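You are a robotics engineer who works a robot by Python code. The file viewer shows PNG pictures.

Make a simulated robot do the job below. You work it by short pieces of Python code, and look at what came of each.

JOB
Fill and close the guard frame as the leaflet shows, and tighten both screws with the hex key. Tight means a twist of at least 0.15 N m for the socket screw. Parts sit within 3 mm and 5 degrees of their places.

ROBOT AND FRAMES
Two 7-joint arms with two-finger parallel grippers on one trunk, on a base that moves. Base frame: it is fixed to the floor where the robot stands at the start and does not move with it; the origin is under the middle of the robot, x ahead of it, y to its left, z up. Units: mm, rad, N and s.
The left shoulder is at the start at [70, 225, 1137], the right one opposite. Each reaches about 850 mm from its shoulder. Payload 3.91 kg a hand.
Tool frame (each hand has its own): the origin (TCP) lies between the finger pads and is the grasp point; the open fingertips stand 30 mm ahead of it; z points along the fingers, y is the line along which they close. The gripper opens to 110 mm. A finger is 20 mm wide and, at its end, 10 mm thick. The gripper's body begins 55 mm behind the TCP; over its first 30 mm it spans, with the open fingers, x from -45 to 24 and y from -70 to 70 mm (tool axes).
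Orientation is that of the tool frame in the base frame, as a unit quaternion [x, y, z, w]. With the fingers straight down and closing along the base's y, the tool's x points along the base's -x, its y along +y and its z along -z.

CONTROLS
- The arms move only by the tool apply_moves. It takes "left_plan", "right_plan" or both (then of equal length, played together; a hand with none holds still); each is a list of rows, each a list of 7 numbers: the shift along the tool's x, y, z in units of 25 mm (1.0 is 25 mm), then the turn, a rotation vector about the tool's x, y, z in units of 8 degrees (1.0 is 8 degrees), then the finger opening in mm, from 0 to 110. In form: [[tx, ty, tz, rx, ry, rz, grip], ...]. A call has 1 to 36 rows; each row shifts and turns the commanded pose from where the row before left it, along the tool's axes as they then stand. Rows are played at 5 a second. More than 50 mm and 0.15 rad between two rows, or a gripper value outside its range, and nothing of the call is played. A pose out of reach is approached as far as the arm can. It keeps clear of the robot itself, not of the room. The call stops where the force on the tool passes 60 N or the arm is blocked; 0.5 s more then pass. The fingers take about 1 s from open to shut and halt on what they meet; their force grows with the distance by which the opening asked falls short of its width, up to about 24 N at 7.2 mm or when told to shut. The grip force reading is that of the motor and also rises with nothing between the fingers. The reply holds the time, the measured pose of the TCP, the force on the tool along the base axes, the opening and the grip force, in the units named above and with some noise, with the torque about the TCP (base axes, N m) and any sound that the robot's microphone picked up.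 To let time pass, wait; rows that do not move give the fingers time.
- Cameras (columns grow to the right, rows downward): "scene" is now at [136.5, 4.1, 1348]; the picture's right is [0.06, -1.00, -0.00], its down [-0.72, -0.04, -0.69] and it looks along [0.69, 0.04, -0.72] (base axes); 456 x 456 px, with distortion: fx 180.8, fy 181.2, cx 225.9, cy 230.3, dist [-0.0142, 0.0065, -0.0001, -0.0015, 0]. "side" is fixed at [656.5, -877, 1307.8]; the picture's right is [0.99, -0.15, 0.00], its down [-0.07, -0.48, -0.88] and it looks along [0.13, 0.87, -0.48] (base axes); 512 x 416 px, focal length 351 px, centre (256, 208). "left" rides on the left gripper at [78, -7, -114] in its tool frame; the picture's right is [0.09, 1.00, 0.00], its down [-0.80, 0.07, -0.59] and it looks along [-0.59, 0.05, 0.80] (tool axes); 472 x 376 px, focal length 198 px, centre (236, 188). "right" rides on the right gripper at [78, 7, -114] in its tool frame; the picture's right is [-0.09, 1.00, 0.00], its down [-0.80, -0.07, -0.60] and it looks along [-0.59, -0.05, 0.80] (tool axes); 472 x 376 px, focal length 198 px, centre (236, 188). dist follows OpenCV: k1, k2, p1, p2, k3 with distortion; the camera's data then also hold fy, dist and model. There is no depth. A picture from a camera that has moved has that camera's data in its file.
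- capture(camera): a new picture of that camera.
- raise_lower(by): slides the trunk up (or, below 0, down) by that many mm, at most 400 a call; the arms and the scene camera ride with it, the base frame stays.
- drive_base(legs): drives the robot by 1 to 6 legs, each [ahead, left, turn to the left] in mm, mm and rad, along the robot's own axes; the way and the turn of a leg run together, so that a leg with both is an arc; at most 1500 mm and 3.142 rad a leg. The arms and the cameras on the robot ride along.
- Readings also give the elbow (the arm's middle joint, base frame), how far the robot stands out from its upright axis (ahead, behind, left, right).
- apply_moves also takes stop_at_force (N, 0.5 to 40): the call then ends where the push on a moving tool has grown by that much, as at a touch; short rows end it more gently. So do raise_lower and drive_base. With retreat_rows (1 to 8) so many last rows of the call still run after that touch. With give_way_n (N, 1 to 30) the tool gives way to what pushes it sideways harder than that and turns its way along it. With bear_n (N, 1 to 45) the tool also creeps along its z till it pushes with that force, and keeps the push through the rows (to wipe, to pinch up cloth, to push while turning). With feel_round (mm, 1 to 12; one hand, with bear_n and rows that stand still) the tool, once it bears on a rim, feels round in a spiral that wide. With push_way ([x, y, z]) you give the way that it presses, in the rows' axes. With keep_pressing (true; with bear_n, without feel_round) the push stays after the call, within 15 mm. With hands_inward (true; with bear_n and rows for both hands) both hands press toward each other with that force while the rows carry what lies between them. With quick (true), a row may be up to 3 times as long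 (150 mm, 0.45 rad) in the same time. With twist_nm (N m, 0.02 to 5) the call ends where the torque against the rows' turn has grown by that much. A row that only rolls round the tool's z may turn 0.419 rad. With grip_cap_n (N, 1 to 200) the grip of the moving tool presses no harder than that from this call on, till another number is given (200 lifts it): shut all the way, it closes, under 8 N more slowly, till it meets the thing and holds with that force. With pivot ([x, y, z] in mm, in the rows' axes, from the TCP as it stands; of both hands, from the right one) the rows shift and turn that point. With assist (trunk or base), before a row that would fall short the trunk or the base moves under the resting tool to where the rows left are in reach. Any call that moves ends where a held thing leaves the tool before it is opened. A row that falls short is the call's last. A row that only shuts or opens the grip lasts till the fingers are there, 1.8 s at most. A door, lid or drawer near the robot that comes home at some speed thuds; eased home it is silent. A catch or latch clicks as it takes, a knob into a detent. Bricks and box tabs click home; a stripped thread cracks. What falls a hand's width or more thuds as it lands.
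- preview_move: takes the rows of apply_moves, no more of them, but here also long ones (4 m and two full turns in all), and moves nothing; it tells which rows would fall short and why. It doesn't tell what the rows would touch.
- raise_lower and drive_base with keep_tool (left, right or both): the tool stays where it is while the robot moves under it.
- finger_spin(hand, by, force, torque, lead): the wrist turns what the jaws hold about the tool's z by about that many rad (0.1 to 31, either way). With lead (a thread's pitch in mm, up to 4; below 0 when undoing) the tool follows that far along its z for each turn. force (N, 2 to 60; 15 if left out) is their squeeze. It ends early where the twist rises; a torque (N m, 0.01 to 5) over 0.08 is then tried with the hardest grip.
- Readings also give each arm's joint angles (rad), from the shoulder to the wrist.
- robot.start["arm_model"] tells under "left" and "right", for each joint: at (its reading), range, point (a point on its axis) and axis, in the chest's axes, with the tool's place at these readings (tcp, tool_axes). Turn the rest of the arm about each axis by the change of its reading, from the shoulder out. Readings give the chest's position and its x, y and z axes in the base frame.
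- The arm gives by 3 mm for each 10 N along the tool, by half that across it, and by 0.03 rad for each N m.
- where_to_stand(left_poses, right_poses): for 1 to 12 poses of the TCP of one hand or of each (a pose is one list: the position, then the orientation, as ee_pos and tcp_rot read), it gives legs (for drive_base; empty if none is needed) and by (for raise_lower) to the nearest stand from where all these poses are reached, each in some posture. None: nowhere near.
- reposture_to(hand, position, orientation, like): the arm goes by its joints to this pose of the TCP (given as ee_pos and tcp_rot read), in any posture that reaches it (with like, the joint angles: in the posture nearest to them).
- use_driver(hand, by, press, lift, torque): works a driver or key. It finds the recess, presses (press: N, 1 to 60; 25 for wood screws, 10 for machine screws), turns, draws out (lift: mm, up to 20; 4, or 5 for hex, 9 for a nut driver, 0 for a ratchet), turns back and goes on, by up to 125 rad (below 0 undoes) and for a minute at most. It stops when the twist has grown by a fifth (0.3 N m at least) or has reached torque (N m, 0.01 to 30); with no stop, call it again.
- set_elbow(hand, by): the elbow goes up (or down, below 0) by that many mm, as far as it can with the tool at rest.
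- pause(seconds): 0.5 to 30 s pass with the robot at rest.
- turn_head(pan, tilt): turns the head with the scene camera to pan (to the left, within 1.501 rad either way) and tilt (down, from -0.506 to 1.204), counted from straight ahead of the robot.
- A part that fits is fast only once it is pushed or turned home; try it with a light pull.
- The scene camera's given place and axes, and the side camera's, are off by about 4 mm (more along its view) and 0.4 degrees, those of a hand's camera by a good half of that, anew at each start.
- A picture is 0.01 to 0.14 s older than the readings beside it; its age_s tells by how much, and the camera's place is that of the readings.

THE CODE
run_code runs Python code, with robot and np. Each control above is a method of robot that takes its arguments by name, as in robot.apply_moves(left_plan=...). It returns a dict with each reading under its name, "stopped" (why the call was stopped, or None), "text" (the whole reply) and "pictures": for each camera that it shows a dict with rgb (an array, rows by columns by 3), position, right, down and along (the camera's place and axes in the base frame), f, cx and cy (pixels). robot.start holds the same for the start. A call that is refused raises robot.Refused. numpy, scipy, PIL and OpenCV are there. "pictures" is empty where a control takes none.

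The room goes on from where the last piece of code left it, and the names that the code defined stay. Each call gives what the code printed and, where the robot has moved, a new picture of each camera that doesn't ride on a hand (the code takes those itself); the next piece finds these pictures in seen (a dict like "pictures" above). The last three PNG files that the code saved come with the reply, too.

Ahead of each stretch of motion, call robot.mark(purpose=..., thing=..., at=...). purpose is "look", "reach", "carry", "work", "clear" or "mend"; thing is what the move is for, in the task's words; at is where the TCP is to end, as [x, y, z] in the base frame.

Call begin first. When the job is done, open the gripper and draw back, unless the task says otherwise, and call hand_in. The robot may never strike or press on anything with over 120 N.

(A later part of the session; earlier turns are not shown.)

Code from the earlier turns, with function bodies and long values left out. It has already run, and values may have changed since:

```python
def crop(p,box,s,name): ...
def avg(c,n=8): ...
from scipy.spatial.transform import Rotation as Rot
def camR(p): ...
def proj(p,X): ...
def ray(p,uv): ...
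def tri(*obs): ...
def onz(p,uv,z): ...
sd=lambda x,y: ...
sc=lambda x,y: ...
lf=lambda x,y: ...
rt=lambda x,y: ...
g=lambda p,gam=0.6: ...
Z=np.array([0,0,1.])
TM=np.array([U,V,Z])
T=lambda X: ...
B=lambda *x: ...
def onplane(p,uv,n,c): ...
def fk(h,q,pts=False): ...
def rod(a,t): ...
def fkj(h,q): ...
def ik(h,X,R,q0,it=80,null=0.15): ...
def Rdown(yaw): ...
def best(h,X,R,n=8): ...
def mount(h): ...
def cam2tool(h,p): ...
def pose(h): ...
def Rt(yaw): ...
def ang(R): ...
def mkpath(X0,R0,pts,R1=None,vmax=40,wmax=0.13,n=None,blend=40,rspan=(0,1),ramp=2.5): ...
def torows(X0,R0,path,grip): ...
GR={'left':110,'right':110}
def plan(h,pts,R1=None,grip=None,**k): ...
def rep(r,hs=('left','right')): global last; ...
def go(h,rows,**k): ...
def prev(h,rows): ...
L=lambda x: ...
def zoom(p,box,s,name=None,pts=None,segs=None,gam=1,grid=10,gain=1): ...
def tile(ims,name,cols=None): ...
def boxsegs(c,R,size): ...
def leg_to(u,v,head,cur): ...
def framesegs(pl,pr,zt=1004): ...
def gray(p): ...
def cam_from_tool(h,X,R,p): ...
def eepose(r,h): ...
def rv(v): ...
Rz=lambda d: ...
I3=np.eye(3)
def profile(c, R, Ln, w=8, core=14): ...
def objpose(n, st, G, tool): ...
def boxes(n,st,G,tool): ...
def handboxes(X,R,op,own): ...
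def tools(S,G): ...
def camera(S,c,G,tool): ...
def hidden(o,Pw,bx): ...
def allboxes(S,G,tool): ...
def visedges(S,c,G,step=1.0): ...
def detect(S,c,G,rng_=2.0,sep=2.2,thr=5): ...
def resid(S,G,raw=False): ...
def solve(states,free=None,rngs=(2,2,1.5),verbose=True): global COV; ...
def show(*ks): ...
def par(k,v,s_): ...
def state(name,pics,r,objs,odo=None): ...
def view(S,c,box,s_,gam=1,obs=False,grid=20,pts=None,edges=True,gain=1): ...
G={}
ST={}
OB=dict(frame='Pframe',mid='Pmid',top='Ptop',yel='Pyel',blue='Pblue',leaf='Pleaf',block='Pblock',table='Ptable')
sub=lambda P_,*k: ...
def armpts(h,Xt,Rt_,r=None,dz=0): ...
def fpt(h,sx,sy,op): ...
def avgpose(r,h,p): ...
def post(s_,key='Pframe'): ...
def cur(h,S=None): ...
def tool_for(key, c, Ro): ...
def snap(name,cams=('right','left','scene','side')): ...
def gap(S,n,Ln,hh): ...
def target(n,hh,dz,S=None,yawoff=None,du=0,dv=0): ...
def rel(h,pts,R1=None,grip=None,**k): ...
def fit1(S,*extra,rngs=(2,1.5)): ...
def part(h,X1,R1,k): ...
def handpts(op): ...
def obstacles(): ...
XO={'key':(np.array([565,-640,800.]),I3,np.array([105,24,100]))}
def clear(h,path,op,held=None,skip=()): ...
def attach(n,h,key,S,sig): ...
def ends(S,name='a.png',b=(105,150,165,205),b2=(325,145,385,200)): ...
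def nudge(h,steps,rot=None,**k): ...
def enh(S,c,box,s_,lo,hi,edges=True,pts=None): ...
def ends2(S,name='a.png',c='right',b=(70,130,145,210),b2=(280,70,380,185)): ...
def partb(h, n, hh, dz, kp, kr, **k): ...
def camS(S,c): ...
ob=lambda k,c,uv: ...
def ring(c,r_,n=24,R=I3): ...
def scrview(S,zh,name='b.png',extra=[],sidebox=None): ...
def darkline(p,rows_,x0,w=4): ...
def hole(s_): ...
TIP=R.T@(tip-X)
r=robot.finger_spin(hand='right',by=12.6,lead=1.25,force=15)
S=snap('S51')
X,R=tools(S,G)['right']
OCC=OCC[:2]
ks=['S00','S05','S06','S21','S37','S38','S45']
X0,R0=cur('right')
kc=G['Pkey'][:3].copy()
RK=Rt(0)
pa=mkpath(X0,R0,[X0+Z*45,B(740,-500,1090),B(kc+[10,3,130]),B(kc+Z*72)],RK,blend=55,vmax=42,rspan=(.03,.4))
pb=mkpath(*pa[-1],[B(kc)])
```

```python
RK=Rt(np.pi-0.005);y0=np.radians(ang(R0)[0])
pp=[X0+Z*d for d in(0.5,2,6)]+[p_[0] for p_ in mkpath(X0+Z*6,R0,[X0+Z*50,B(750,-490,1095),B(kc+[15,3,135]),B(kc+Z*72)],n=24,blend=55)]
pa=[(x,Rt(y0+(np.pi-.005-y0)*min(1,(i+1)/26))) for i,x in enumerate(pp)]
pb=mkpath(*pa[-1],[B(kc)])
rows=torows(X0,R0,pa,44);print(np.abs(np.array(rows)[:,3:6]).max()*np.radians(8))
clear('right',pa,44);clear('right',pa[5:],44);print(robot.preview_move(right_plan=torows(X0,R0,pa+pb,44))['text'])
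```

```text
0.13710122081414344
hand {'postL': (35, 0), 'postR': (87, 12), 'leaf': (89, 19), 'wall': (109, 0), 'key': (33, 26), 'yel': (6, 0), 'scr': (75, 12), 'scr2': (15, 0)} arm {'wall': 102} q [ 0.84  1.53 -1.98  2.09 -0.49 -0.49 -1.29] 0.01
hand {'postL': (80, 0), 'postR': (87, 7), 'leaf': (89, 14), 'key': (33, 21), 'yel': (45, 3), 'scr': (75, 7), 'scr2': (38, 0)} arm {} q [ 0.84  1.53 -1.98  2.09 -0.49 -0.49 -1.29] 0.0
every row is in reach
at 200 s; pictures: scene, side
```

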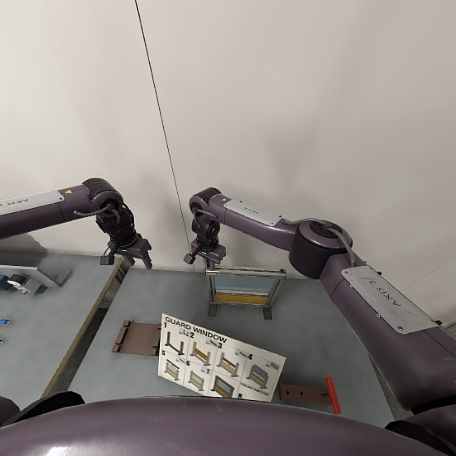

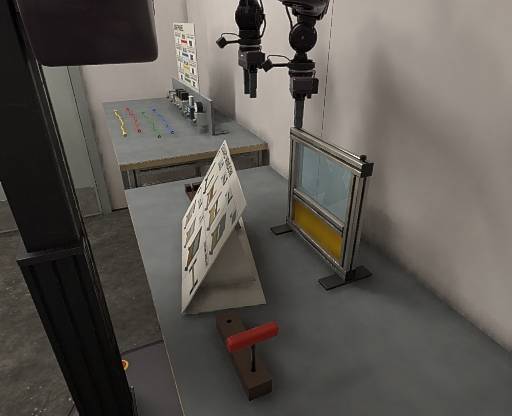

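```python
robot.mark(purpose='clear',thing='second socket screw',at=L(X0+Z*50))
r=go('right',[[0,0,0,0,0,0,44]]);assert r['right_opening']>38
robot.mark(purpose='reach',thing='hex key',at=L(B(kc)))
go('right',rows)
S=snap('S52');fit1(S,rngs=(3,2,1.5));print(T(cur('right')[0]),ang(cur('right')[1]))
ks=['S00','S05','S06','S21','S37','S45','S52']
solve([ST[k] for k in ks],['Pkey','keyd','S52right','S37right'],(4,3,2));show('Pkey','keyd','S52right')
tile([view(S,'right',(130,40,350,215),4,obs=True,gam=.7),view(S,'side',(200,280,300,385),6.5,obs=True,gam=.7)],'a.png')
pts=ring(hole(1)+Z*14,6.3)
tile([view(S,'left',(15,160,70,200),12,gam=.7,edges=False),view(S,'left',(15,160,70,200),12,gam=.7,pts=pts),view(S,'side',(283,113,318,143),16,gam=.7,edges=False),view(S,'side',(283,113,318,143),16,gam=.7,pts=pts)],'b.png',2)
```

```text
t 201.1 stopped: None
["right joints allow a turn about the tool's z of: [0.0, -4.887]"]
right T [ 889.35 -204.03 1073.26] ang [-24.43  -0.14  -0.19] read-cam [-0.41  0.93 -1.86] F [ 0.94 -0.36  0.4 ] M [-0.02  0.01 -0.01] open 44.3 0.0
   q [ 1.39 -0.17 -1.57  0.87 -1.48 -0.16  3.03] elbow [ 732.97 -447.45 1371.  ]
t 207.7 stopped: None
["right joints allow a turn about the tool's z of: [4.189, -1.745]"]
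right T [ 562.95 -641.97  910.05] ang [179.98   0.18   0.  ] read-cam [-0.59 -1.13 -0.85] F [ 0.25 -0.59 -0.5 ] M [-0.    0.03 -0.01] open 44.3 0.1
   q [ 1.07  1.52 -2.22  2.11 -0.48 -0.52 -1.28] elbow [ 471.96 -815.85 1394.2 ]
S52 {'right': (207, 0.33), 'left': (273, 0.43), 'scene': (195, 0.17), 'side': (571, 0.25)}
[ 561.79 -642.83  909.82] [-179.99    0.24    0.06]
S00 {'scene': (250, 0.13), 'side': (1051, 0.2), 'left': (433, 0.18), 'right': (254, 0.19)}
S05 {'right': (685, 0.2), 'left': (300, 0.26), 'scene': (224, 0.23), 'side': (1030, 0.22)}
S06 {'right': (489, 0.25), 'left': (556, 0.31), 'scene': (268, 0.19), 'side': (1016, 0.24)}
S21 {'right': (453, 0.34), 'left': (133, 0.67), 'scene': (221, 0.18), 'side': (714, 0.27)}
S37 {'right': (317, 0.37), 'left': (263, 0.51), 'scene': (180, 0.18), 'side': (601, 0.27)}
S45 {'right': (159, 0.23), 'left': (279, 0.41), 'scene': (183, 0.17), 'side': (602, 0.27)}
S52 {'right': (220, 0.36), 'left': (274, 0.43), 'scene': (193, 0.17), 'side': (573, 0.26)}
Pkey [ 560.8  -643.56  839.2    -3.43   -0.43   -0.33] +- [0.21 0.11 0.17 0.72 0.36 0.13]
keyd [ 85.59  16.64  17.23 116.  ] +- [0.29 0.12 0.31 0.  ]
S52right [-1.03 -0.15  0.22  0.01 -0.13  0.04] +- [0.28 0.29 0.48 0.09 0.09 0.08]
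at 208 s; pictures: scene, side, a.png, b.png
```

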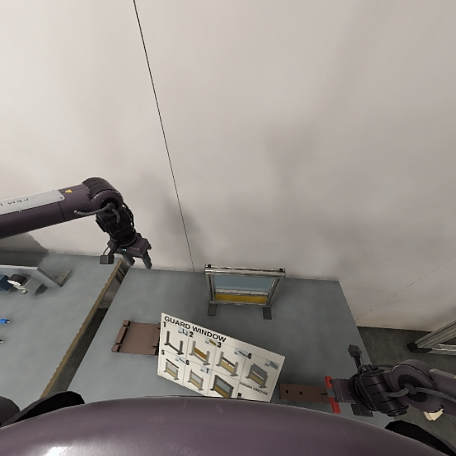

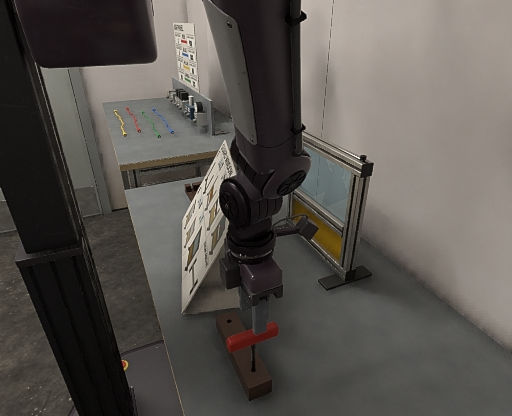

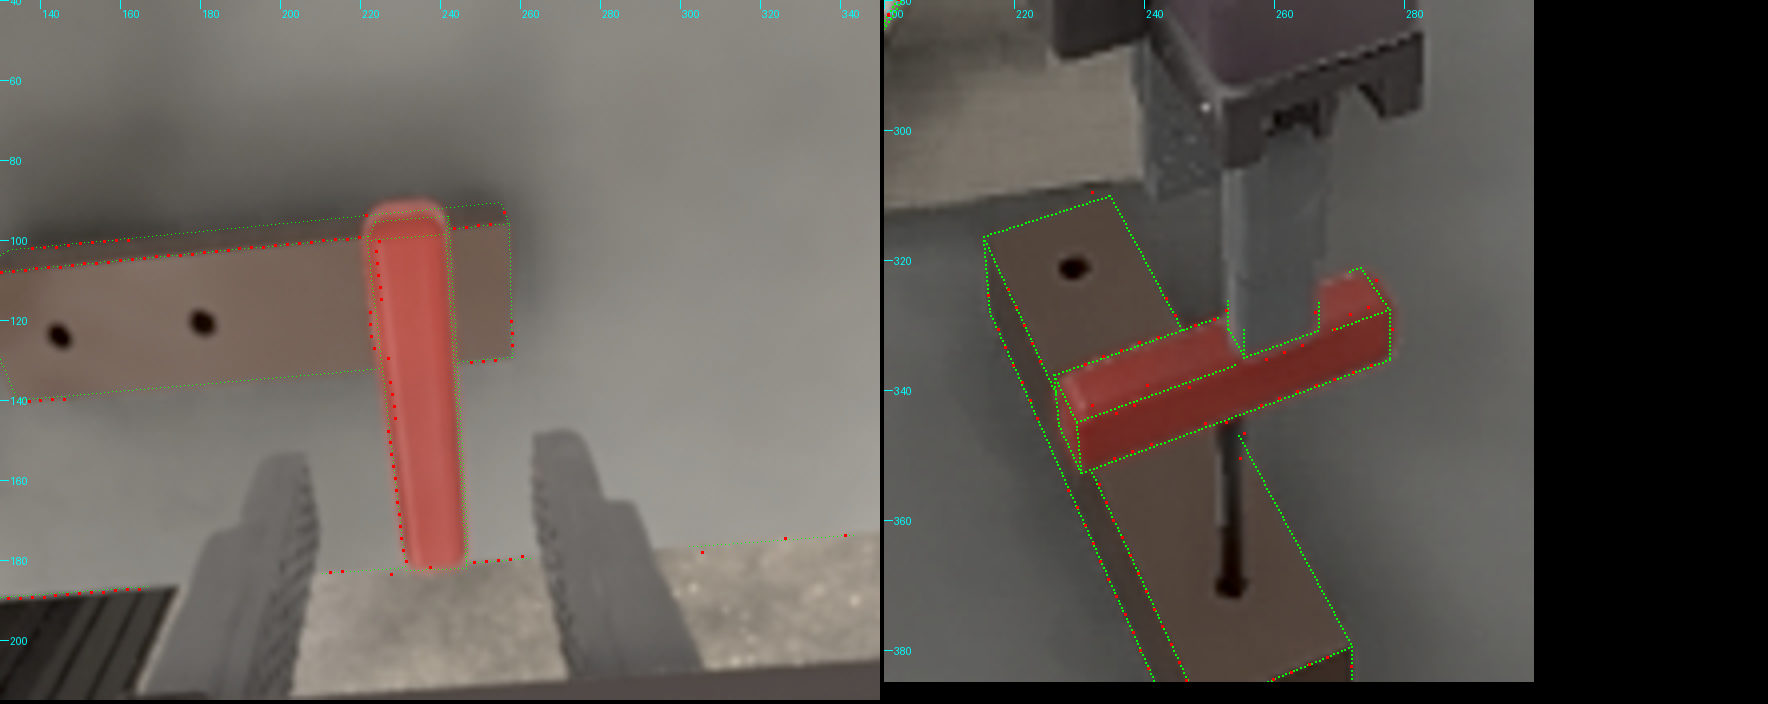

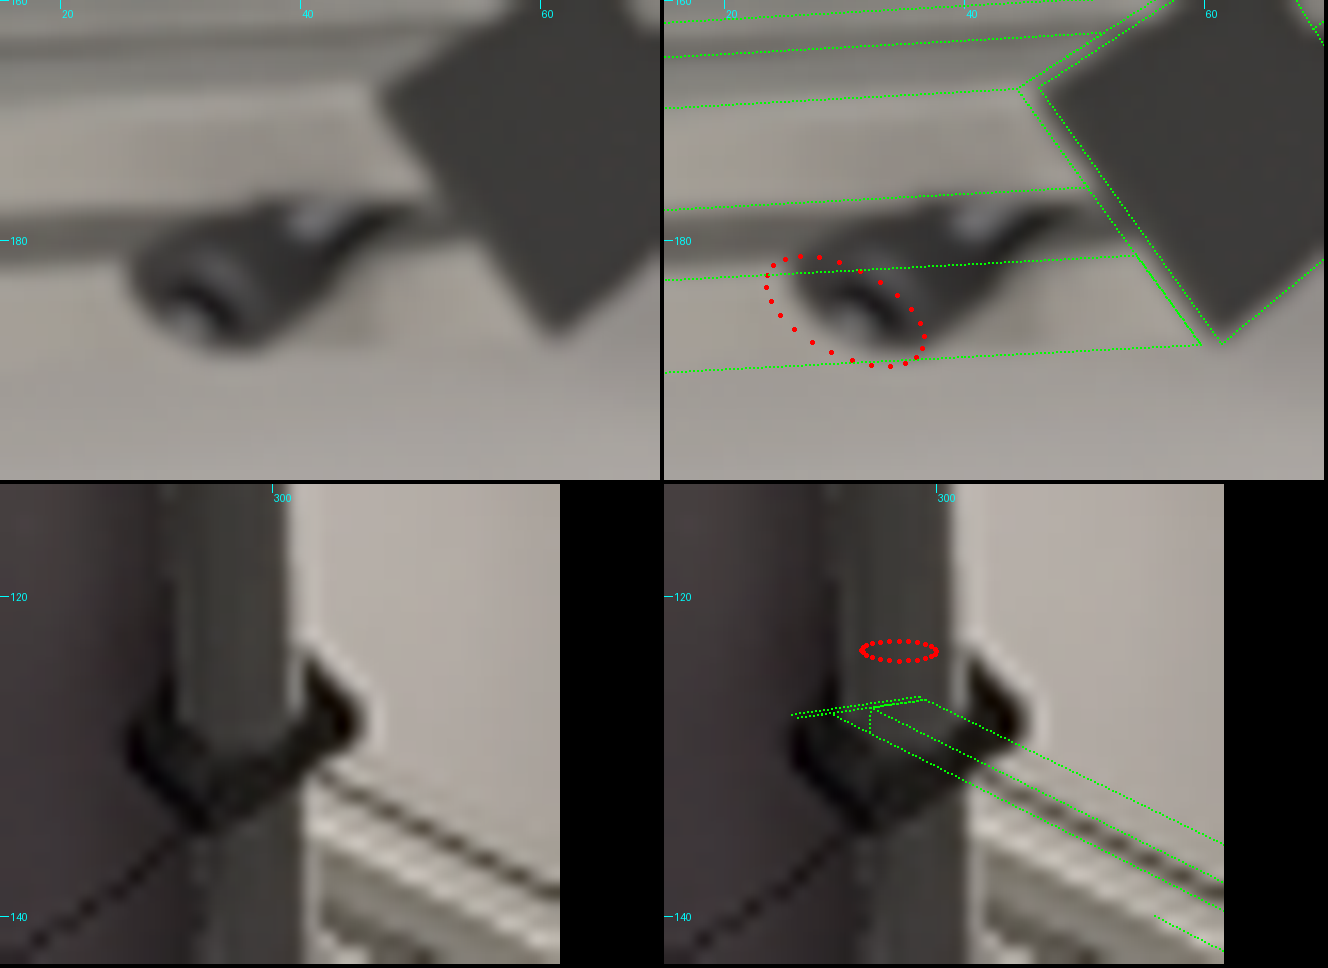

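```python
p=camS(S,'right')
red=p['rgb'][...,0].astype(float)-p['rgb'][...,1]
for y in(105,125,145,170):
    w=np.clip((red[y,212:256]-40)/30,0,1);x=(w*(np.arange(212,256)+.5)).sum()/w.sum();print(y,onz(p,(x,y+.5),845),np.linalg.norm(onz(p,(x-w.sum()/2,y+.5),845)-onz(p,(x+w.sum()/2,y+.5),845)))
print('ends',onz(p,(231,90.2),833),onz(p,(238.5,182.3),847.5))
print('holes',onz(p,(144.8,123.9),752.2),onz(p,(180.6,120.6),752.2))
for k in('S00','S52'):
    ps=camS(ST[k],'side');print('hole',onz(ps,(253.3,370.0),752.2))
tile([view(ST[k],'side',(243,338,264,376),22,gam=.55,edges=False,grid=5,pts=[[562+x,-643,z] for x in(-3,3) for z in(752,770,790,810)]+ring([562.3,-642.8,752.2],4.2,12)) for k in('S00','S48','S52')],'a.png')
```

```text
105 [ 597.88 -642.81  845.  ] 18.324700537772504
125 [ 580.3  -642.63  845.  ] 18.567823240294995
145 [ 560.44 -642.73  845.  ] 17.599111104393153
170 [ 531.71 -642.87  845.  ] 17.3185488723477
ends [ 607.9  -642.95  833.  ] [ 518.15 -642.19  847.5 ]
holes [ 562.02 -516.44  752.2 ] [ 562.08 -567.03  752.2 ]
hole [ 562.04 -642.24  752.2 ]
hole [ 562.04 -642.24  752.2 ]
at 208 s; pictures: a.png
```

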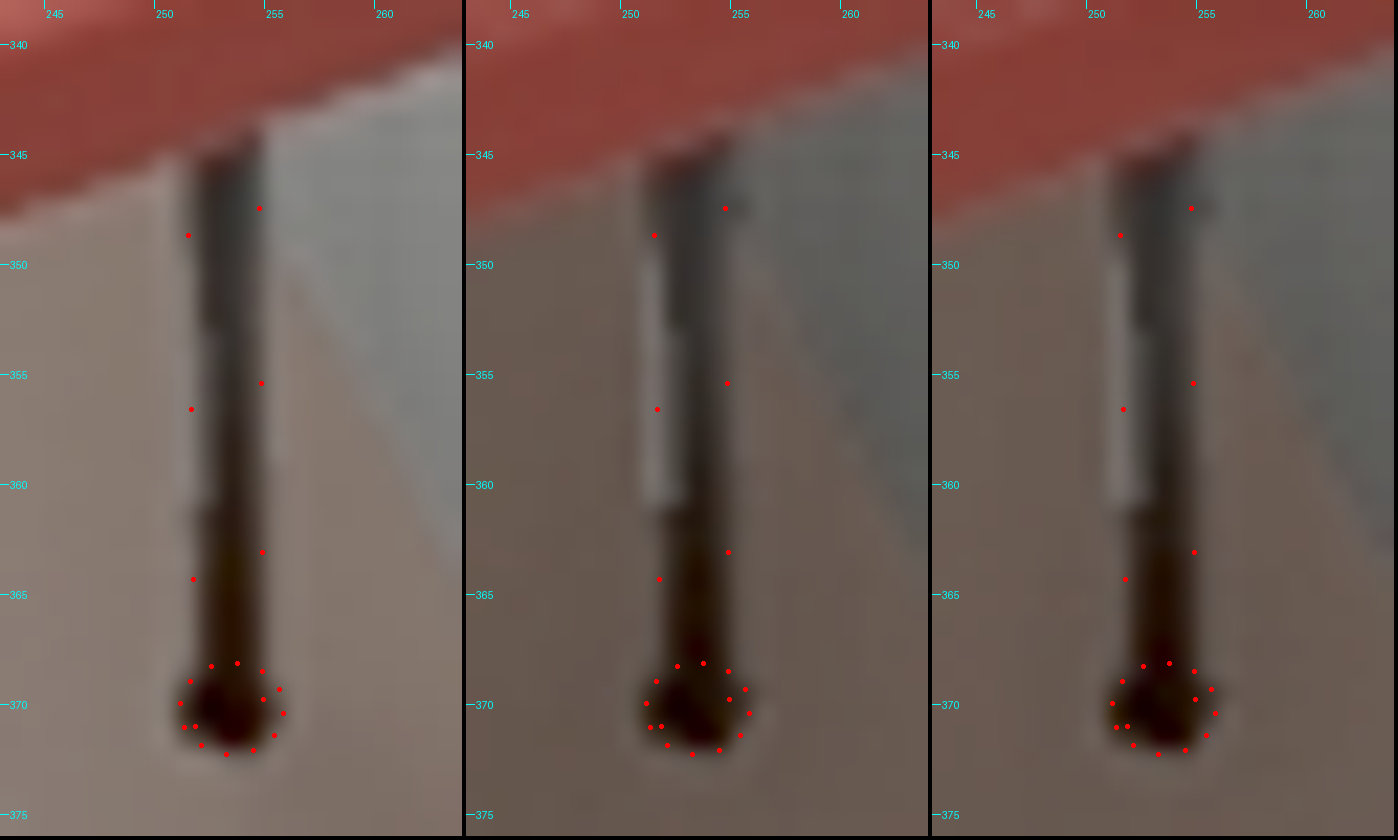

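```python
KEY0=np.array([562.2,-642.7,839.2]);par('Pkey',[*KEY0,0,0,0],[1,1,1,.3,.3,1]);par('keyd',[88,17,17,116],0)
go('right',rel('right',[B(KEY0+Z*35),B(KEY0-Z*1)],Rt(np.pi),44,n=5,blend=10))
S=snap('S53');fit1(S,rngs=(3,2,1.5));X,R=tools(S,G)['right'];print(X-KEY0,ang(TM.T@R))
tile([view(S,'right',(130,40,350,215),4,obs=True,gam=.7),view(S,'side',(200,280,300,385),6.5,obs=True,gam=.7)],'a.png')
```

```text
t 209.1 stopped: None
["right joints allow a turn about the tool's z of: [4.363, -1.745]"]
right T [ 561.39 -644.55  838.72] ang [179.98  -0.17  -0.11] read-cam [ 0.81  1.6  -1.42] F [0.38 0.62 1.1 ] M [0.   0.01 0.  ] open 44.3 0.1
   q [ 0.86  1.28 -2.17  1.86 -0.31 -0.47 -1.25] elbow [ 517.85 -800.12 1347.7 ]
S53 {'right': (218, 0.24), 'left': (271, 0.45), 'scene': (188, 0.14), 'side': (582, 0.25)}
[ 0.11 -0.28 -1.07] [-179.98   -0.08   -0.13]
at 209 s; pictures: scene, side, a.png
```

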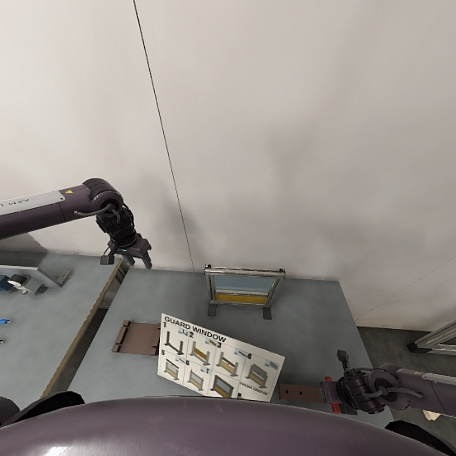

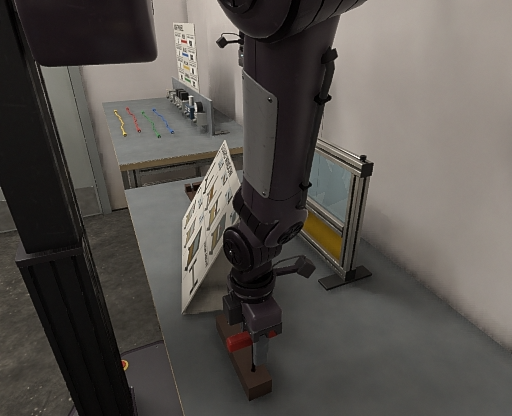

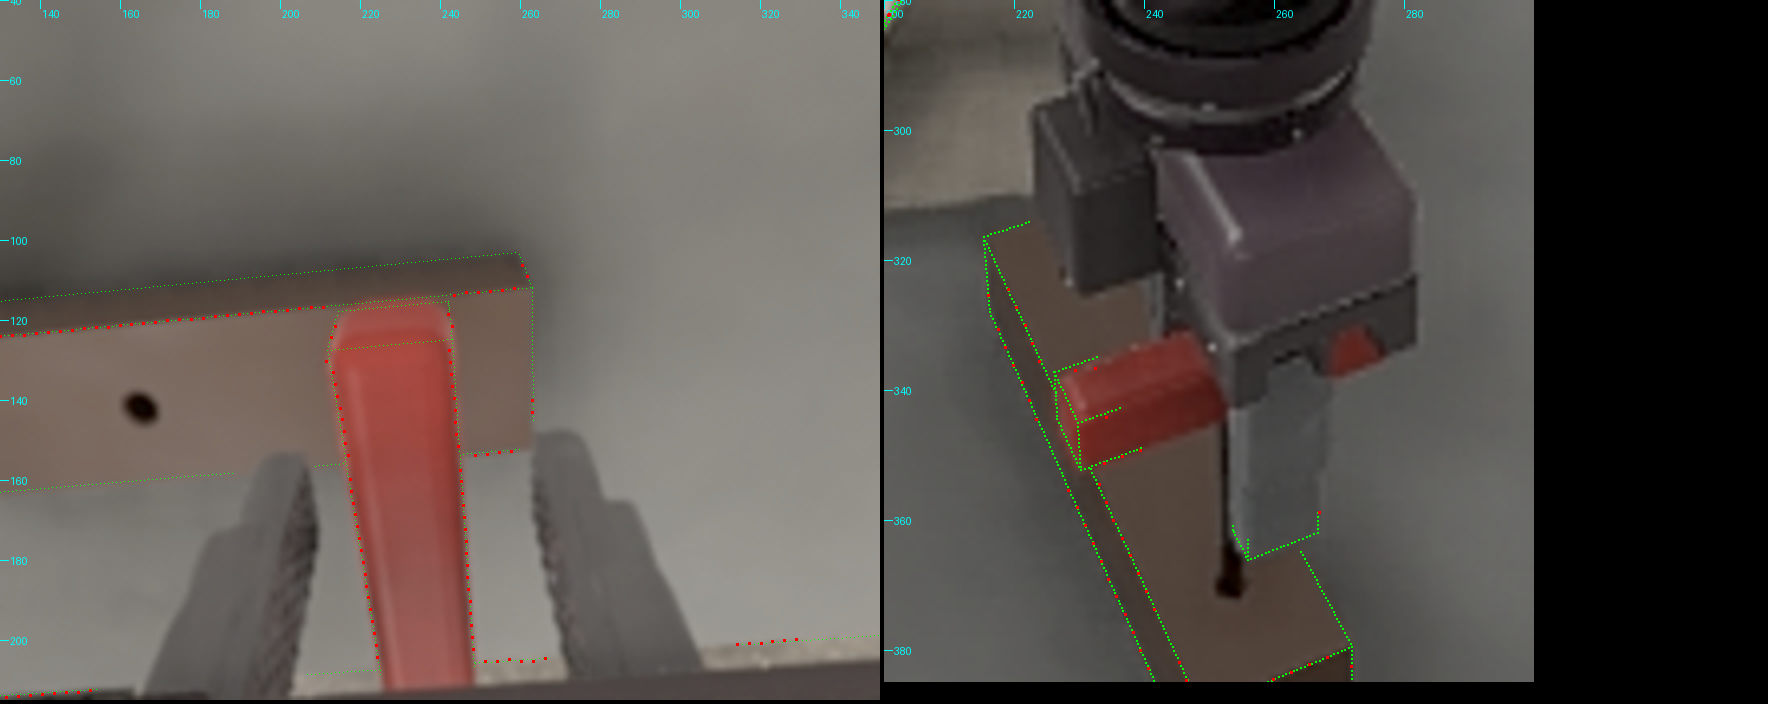

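```python
r=go('right',[[0,0,0,0,0,0,0]],grip_cap_n=200)
S=snap('S54');fit1(S);X0,R0=cur('right');XK,RKg=X0.copy(),R0.copy()
attach('key','right','PkeyH',S,[.5,.5,1,.5,.5,.5])
held=np.array([[0,0,z] for z in range(10,121,10)]+[[x,0,0] for x in(-45,45)])
X1=B(hole(-1)+Z*(12+120+14));R1=Rt(np.radians(130))
pa=[(X0+Z*d,R0) for d in(4,11,20,31,45)];pa+=mkpath(*pa[-1],[X0+Z*95,B(760,-580,1120),X1+B(-40,-25,25),X1],R1,blend=60,vmax=40,ramp=2,rspan=(.2,.9))
print(len(pa));clear('right',pa,18,held,skip=('key',));clear('right',pa[:-2],18,held,skip=('key',));t=robot.preview_move(right_plan=torows(X0,R0,pa,0))['text'];print(t)
```

```text
t 210.0 stopped: None
["right joints allow a turn about the tool's z of: [4.363, -1.745]"]
right T [ 563.59 -642.76  838.35] ang [179.97  -0.11   0.03] read-cam [-1.17  0.26 -0.95] F [ 0.76  0.52 -0.3 ] M [-0.03 -0.    0.01] open 17.3 24.2
   q [ 0.86  1.28 -2.17  1.86 -0.32 -0.47 -1.25] elbow [ 520.39 -800.71 1348.3 ]
S54 {'right': (210, 0.27), 'left': (267, 0.45), 'scene': (192, 0.16), 'side': (579, 0.25)}
PkeyH [-0.46  0.47 -1.06  0.08  0.22 -0.02]
20
hand {'postR': (55, 19), 'leaf': (94, 7), 'wall': (85, 19), 'yel': (26, 19), 'scr': (12, 19)} arm {} q [ 1.91  0.62 -1.98  1.63 -1.35  0.27  0.3 ] 0.0
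hand {'postR': (69, 17), 'leaf': (94, 7), 'yel': (43, 17), 'scr': (42, 17)} arm {} q [ 1.9   0.77 -1.89  1.8  -1.43  0.21  0.31] 0.0
every row is in reach
at 210 s; pictures: scene, side
```

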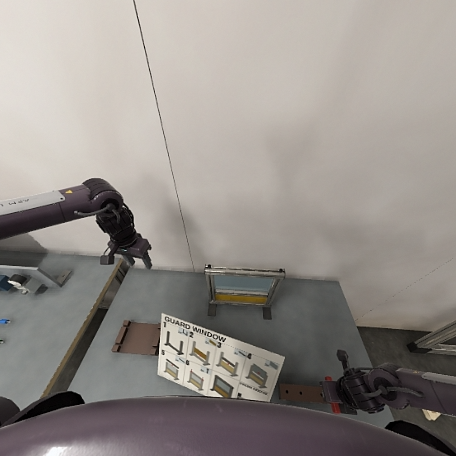

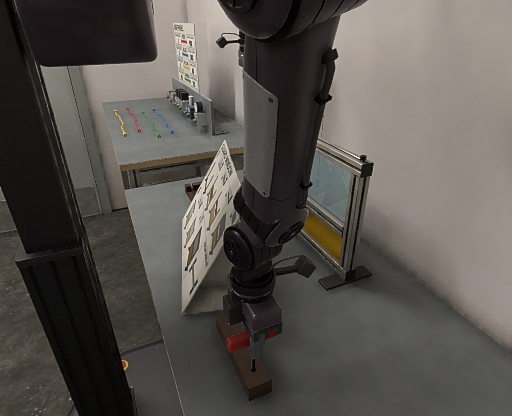

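```python
robot.mark(purpose='carry',thing='hex key',at=L(X1-Z*12))
go('right',torows(X0,R0,pa,0))
S=snap('S55');ks=('S51','S52','S55');solve([ST[k] for k in ks],[k+c for k in ks for c in('left','right','scene')]+['Pframe3','PtopF3'],(2.5,2,1.5));show('Pframe3','PtopF3','S55right');gap(S,'top',270,30)
X,R=tools(S,G)['right'];print(X-hole(-1),ang(TM.T@R))
def keyview(S,s_,hz,tipl=(0,0,112),name='b.png'):
    X,R=tools(S,G)['right'];tipl=np.array(tipl,float);pts=ring(hole(s_)+Z*hz,6.3)+[X+R@(tipl*t) for t in(.5,.75,1)]
    ims=[]
    for c,w,zz in[('side',24,85),('scene',16,95)]+([('left',24,110)] if s_>0 else []):
        x,y=proj(camS(S,c),X+R@[0,0,zz])[0].round().astype(int);x=max(x,w)
        ims+=[view(S,c,(x-w,y-w,x+w,y+w),264/w,gam=.7,edges=False,grid=5),view(S,c,(x-w,y-w,x+w,y+w),264/w,gam=.7,pts=pts,grid=5)]
    tile(ims,name,2);view(S,'right',(110,40,360,215),4,gam=.7,pts=pts).save('a.png')
keyview(S,-1,12)
```

```text
t 215.2 stopped: None
["right joints allow a turn about the tool's z of: [2.618, -3.491]"]
right T [ 890.41 -477.52 1183.62] ang [129.77   0.11   0.27] read-cam [0.07 0.98 0.98] F [-0.61  0.06 -0.2 ] M [0.01 0.02 0.02] open 17.5 23.7
   q [ 2.02  0.61 -2.11  1.69 -1.25  0.33  0.34] elbow [ 683.15 -677.16 1520.8 ]
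S51 {'right': (368, 0.46), 'left': (279, 0.38), 'scene': (197, 0.17), 'side': (705, 0.26)}
S52 {'right': (248, 0.31), 'left': (271, 0.41), 'scene': (196, 0.17), 'side': (577, 0.25)}
S55 {'right': (233, 0.28), 'left': (266, 0.41), 'scene': (202, 0.18), 'side': (754, 0.25)}
Pframe3 [ 890.2  -339.17   90.27] +- [0.14 0.19 0.06]
PtopF3 [ 889.92 -338.43 1021.57   -0.27   -0.01   90.56] +- [0.18 0.24 0.16 0.18 0.07 0.08]
S55right [ 0.25  0.01 -1.16  0.   -0.11  0.03] +- [0.3  0.35 0.34 0.06 0.05 0.06]
ends rel. frame top centre: L [ -0.89 135.75  -0.16] R [   0.49 -134.25   -0.2 ] lean [-0.27 -0.01]
[ -0.48  -3.6  146.4 ] [129.74   0.22   0.23]
at 215 s; pictures: scene, side, b.png, a.png
```

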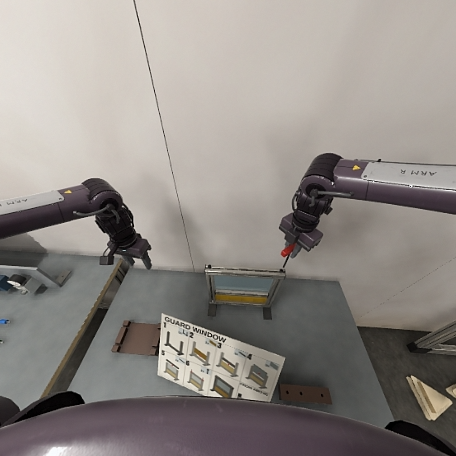

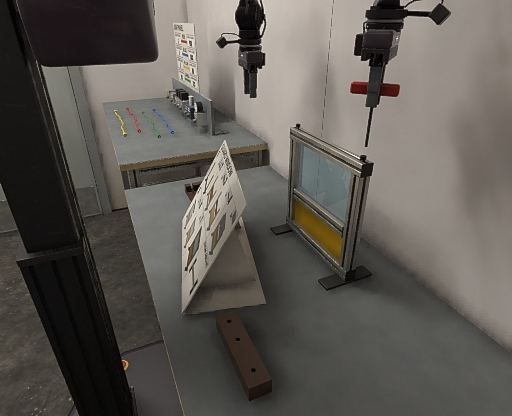

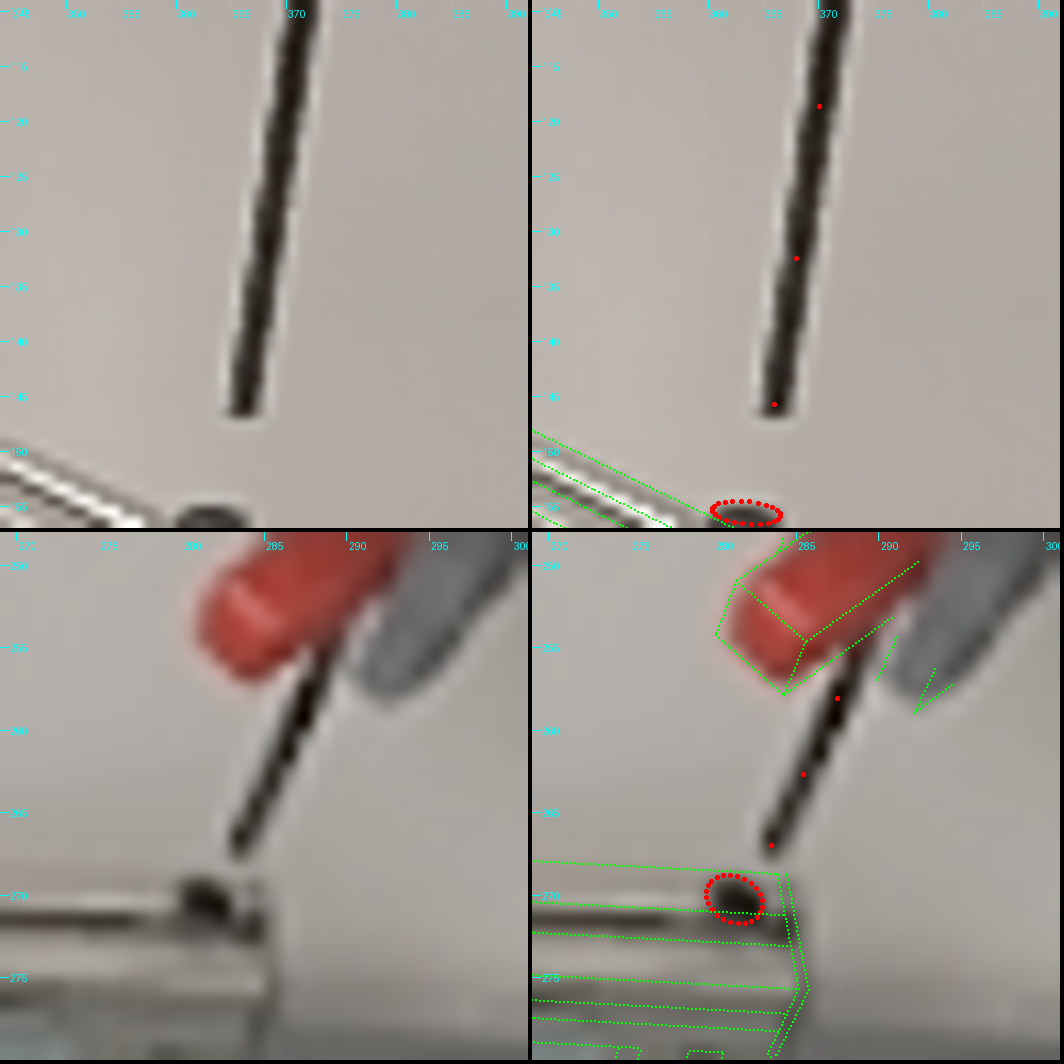

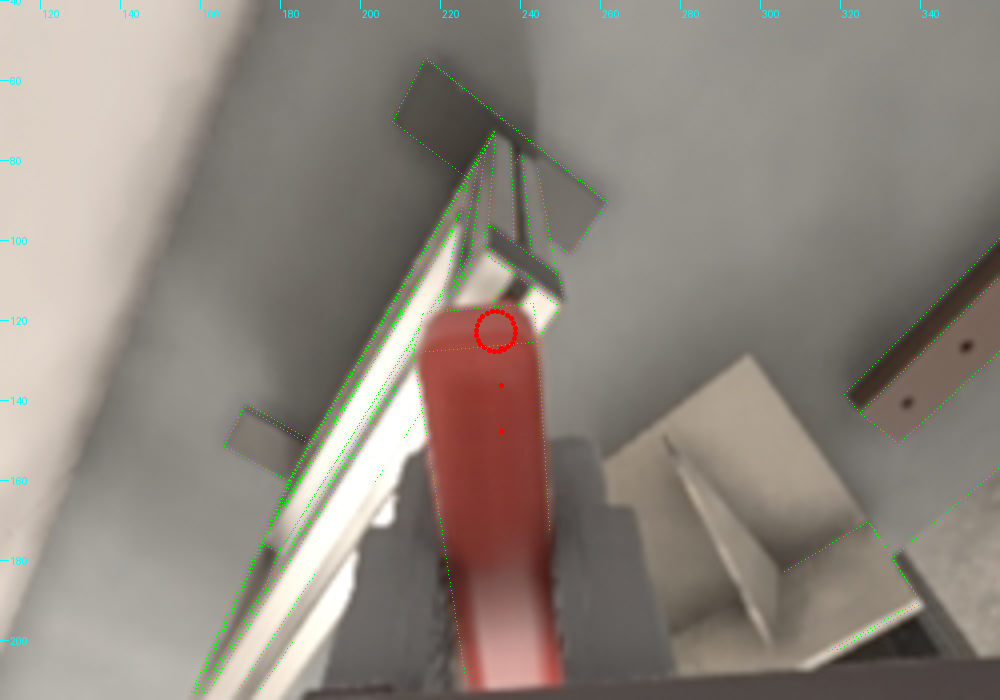

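```python
KT=np.array([0.3,0,113.6])
def head(s_,hz):
    a=hole(s_);b=post(s_,OB['frame'])(G);return np.array([*((a+b)/2)[:2],a[2]+hz])
def aim(s_,hz,dz,k=.85,kr=.6,yaw=None,n=3):
    X0,R0=cur('right');t0=X0+R0@KT;t1=B(head(s_,hz)+Z*dz);t=t0+(t1-t0)*[k,k,1]
    Rv=Rt(np.radians(ang(R0)[0]));R1=Rot.from_rotvec(kr*Rot.from_matrix(Rv@R0.T).as_rotvec()).as_matrix()@R0
    return go('right',rel('right',[t-R1@KT],R1,n=n))
aim(-1,11.3,6)
S=snap('S56');fit1(S);X,R=tools(S,G)['right'];print(X+R@KT-head(-1,11.3),ang(TM.T@R));keyview(S,-1,11.3,KT)
```

```text
t 216.9 stopped: None
["right joints allow a turn about the tool's z of: [2.618, -3.491]"]
right T [ 889.36 -473.22 1168.45] ang [129.71   0.26  -0.13] read-cam [ 0.77 -0.83 -0.15] F [-0.03 -0.1  -1.1 ] M [0.04 0.02 0.  ] open 17.5 23.4
   q [ 1.99  0.6  -2.12  1.69 -1.23  0.29  0.36] elbow [ 690.32 -671.45 1515.7 ]
S56 {'right': (235, 0.25), 'left': (271, 0.37), 'scene': (202, 0.17), 'side': (755, 0.25)}
[-1.12  0.18  5.95] [129.73   0.18  -0.02]
at 217 s; pictures: scene, side, b.png, a.png
```

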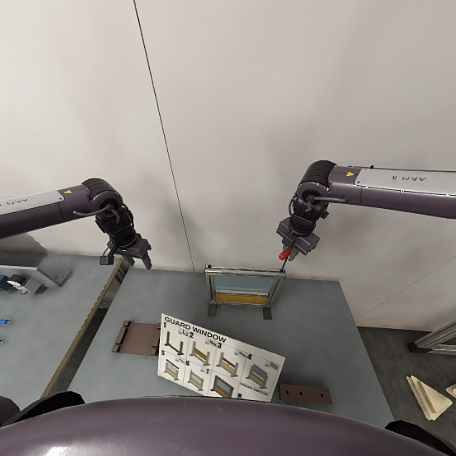

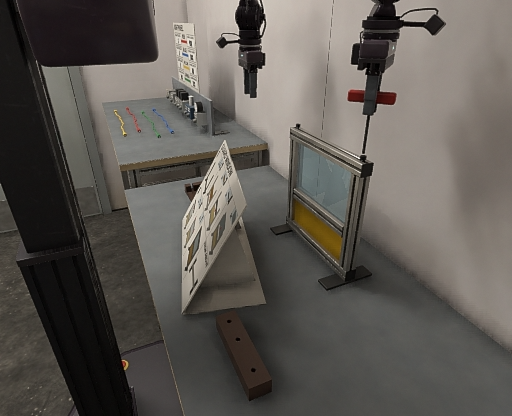

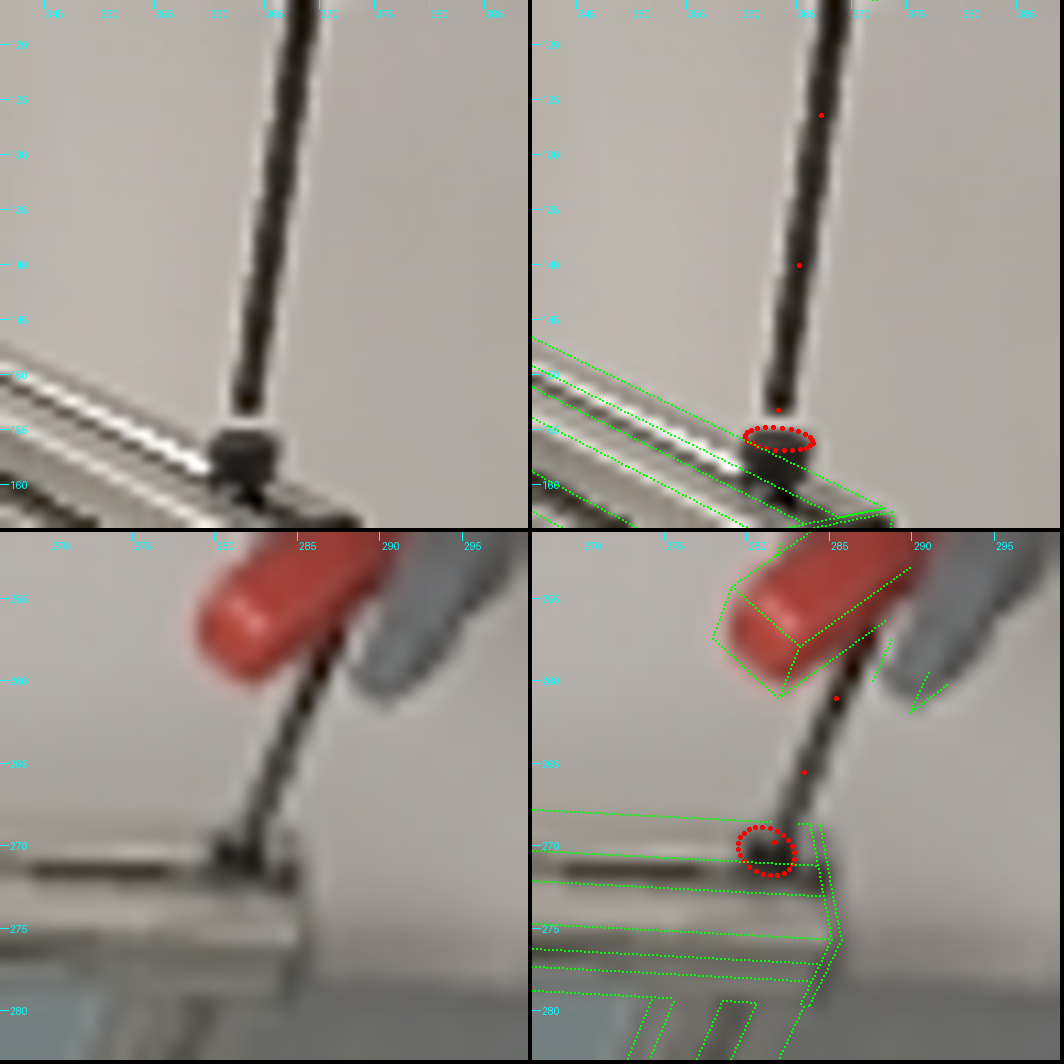

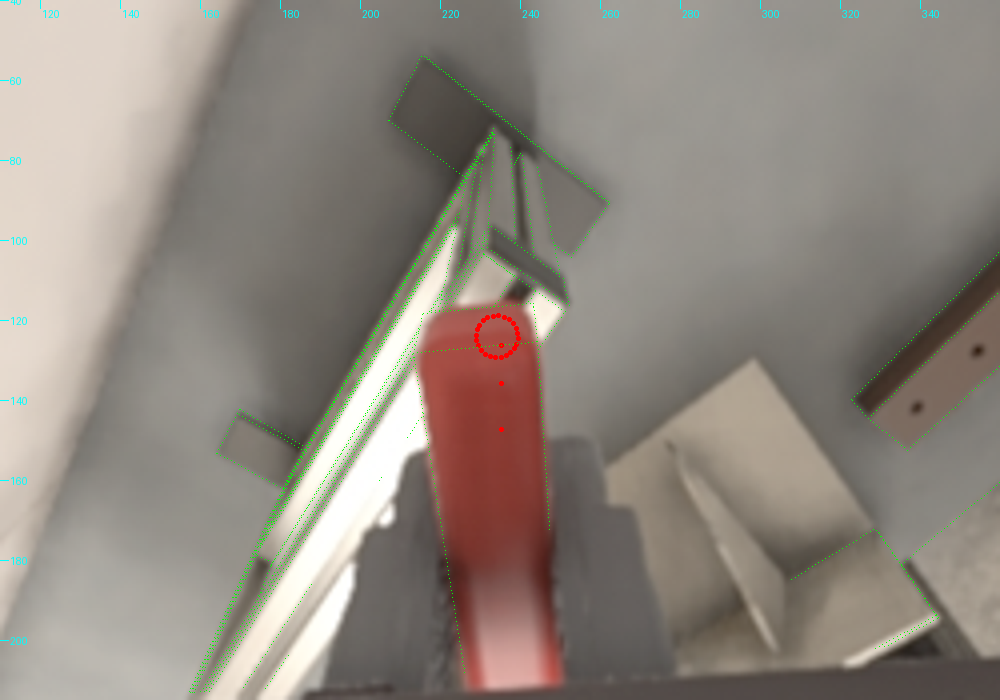

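```python
robot.mark(purpose='work',thing='right socket screw, with the hex key',at=L(B(head(-1,8))+Z*110))
r=robot.use_driver(hand='right',by=45,press=10,lift=5,torque=0.35);rep(r,('right',))
def newframe(i):
    par(f'Pframe{i}',G[OB['frame']],[1.5,1.5,.6]);OB['frame']=f'Pframe{i}';par(f'PtopF{i}',G[OB['top']],[1.5,1.5,.3,.2,.1,.6]);OB['top']=f'PtopF{i}'
newframe(4)
S=snap('S57');fit1(S,OB['frame'],OB['top'],rngs=(3,2,1.5));show(OB['frame'],OB['top']);gap(S,'top',270,30);X,R=tools(S,G)['right'];print(X+R@KT-head(-1,0),ang(TM.T@R));keyview(S,-1,8,KT)
```

```text
t 277.4 stopped: None
['turned: 9.652']
right T [ 890.97 -474.22 1167.59] ang [ 9.45 -1.53 -0.7 ] read-cam [-0.84  2.44  0.41] F [-1.01  0.48 -0.1 ] M [-0.01  0.   -0.04] open 17.5 23.6
   q [ 1.75  0.64 -1.78  1.6  -1.48  0.15  2.36] elbow [ 698.42 -683.11 1462.2 ]
S57 {'right': (333, 0.24), 'left': (269, 0.45), 'scene': (211, 0.18), 'side': (758, 0.25)}
Pframe4 [ 890.09 -338.88   90.4 ] +- [0.26 0.32 0.11]
PtopF4 [ 889.69 -338.91 1021.59   -0.3    -0.01   90.48] +- [0.29 0.51 0.23 0.19 0.09 0.11]
ends rel. frame top centre: L [ -0.51 134.98  -0.14] R [  -0.13 -135.02   -0.18] lean [-0.3  -0.01]
[-3.48 -0.52 17.41] [ 9.45 -1.43 -0.67]
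at 277 s; pictures: scene, side, b.png, a.png
```

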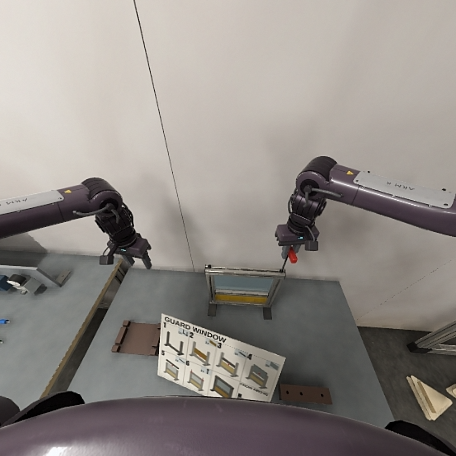

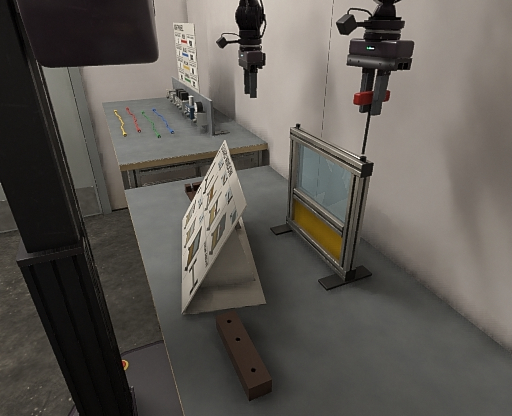

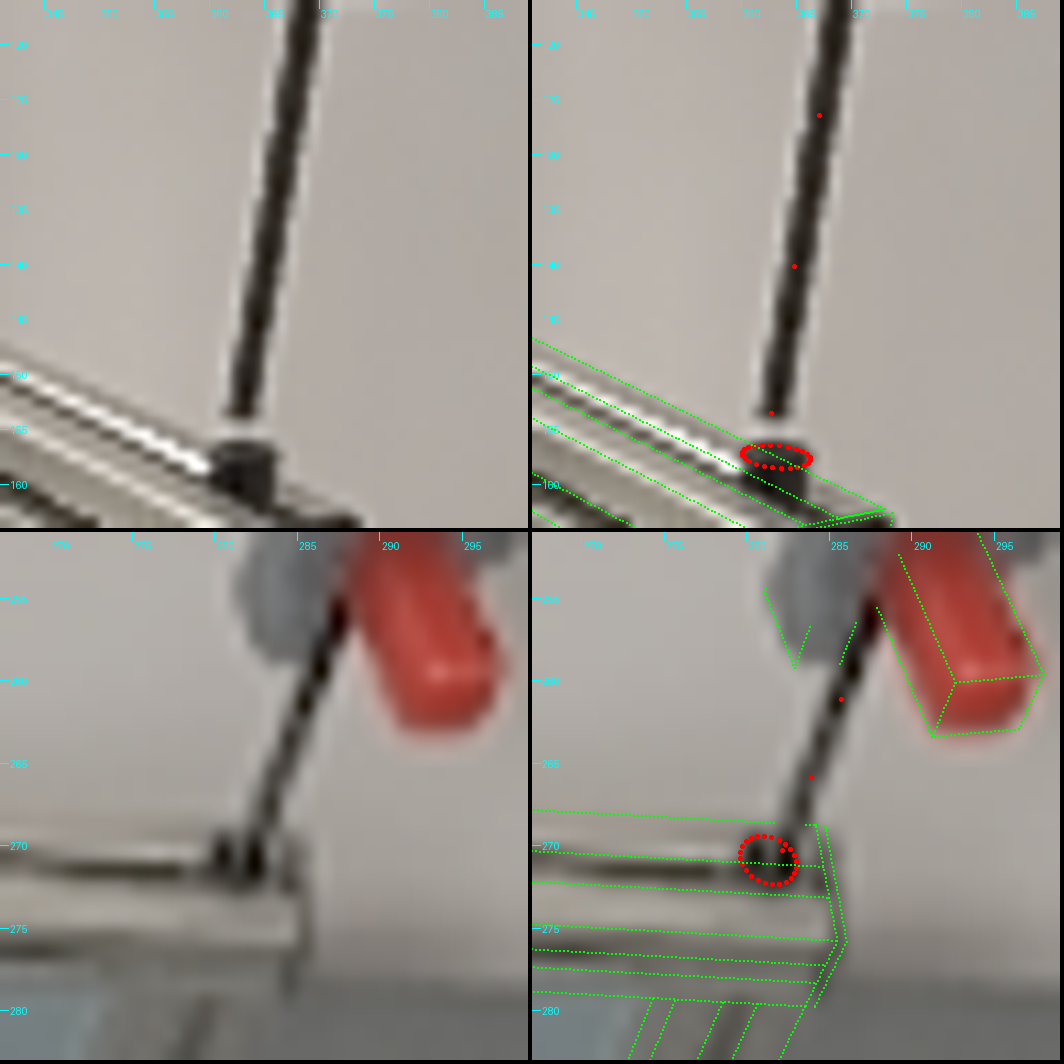

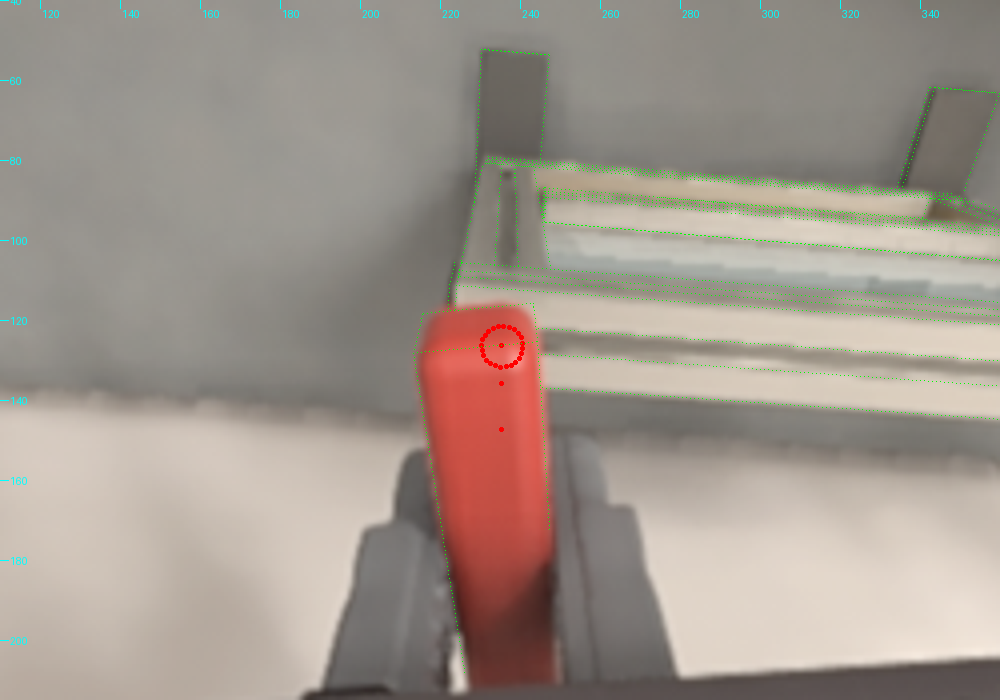

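```python
def reaim(s_,hz,dz,back,lead=1):
    X0,R0=cur('right');y=ang(R0)[0];R1=Rt(np.radians(y));Rf=Rt(np.radians(y+back));X1=B(head(s_,hz)+Z*dz)-Rf@KT
    rows=torows(X0,R0,mkpath(X0,R0,[X1],R1,n=lead),0);n=int(np.ceil(abs(back)/21))
    rows+=[[0,0,0,0,0,float(-back/n/8),0]]*n if n else []
    t=robot.preview_move(right_plan=rows)['text'];print(t)
    if 'every row' not in t: rows=rows[lead:]+torows(X0,R0@rv([0,0,-back]),[(X1,Rf)],0);t=robot.preview_move(right_plan=rows)['text'];print(t)
    assert 'every row' in t
    return go('right',rows)
reaim(-1,9.2,6,120)
S=snap('S58');fit1(S,rngs=(2.5,2,1.5));X,R=tools(S,G)['right'];print(X+R@KT-head(-1,9.2),ang(TM.T@R));keyview(S,-1,9.2,KT)
def shaft(S):
    X,R=tools(S,G)['right'];p=camS(S,'side');a,b=proj(p,[X+R@[0,0,42],X+R@[0,0,108]])
    dl=darkline(S['pics']['side'],range(int(a[1]),int(b[1])),lambda y:np.interp(y,[a[1],b[1]],[a[0],b[0]])-.5,w=5)
    q=np.array([R.T@(onplane(p,(x,y),R[:,1],R[:,1]@X)-X) for x,y,w in dl]);c=np.polyfit(q[:,2],q[:,0],1);print('shaft x at TCP, at tip',c[1].round(2),np.polyval(c,113.6).round(2));return np.polyval(c,113.6)
shaft(ST['S56']);shaft(S)
```

```text
every row is in reach
t 279.3 stopped: None
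["right joints allow a turn about the tool's z of: [2.618, -3.491]"]
right T [ 890.1  -474.07 1165.4 ] ang [129.4    0.33   0.4 ] read-cam [-0.15 -0.25  0.7 ] F [-0.45  0.64 -1.5 ] M [ 0.02  0.03 -0.01] open 17.5 24.3
   q [ 2.05  0.57 -2.22  1.7  -1.14  0.34  0.39] elbow [ 685.53 -665.47 1533.7 ]
S58 {'right': (233, 0.24), 'left': (253, 0.38), 'scene': (202, 0.17), 'side': (753, 0.26)}
[0.27 0.2  5.75] [129.48   0.34   0.36]
shaft x at TCP, at tip -0.33 0.72
shaft x at TCP, at tip -0.35 0.51
at 279 s; pictures: scene, side, b.png, a.png
```

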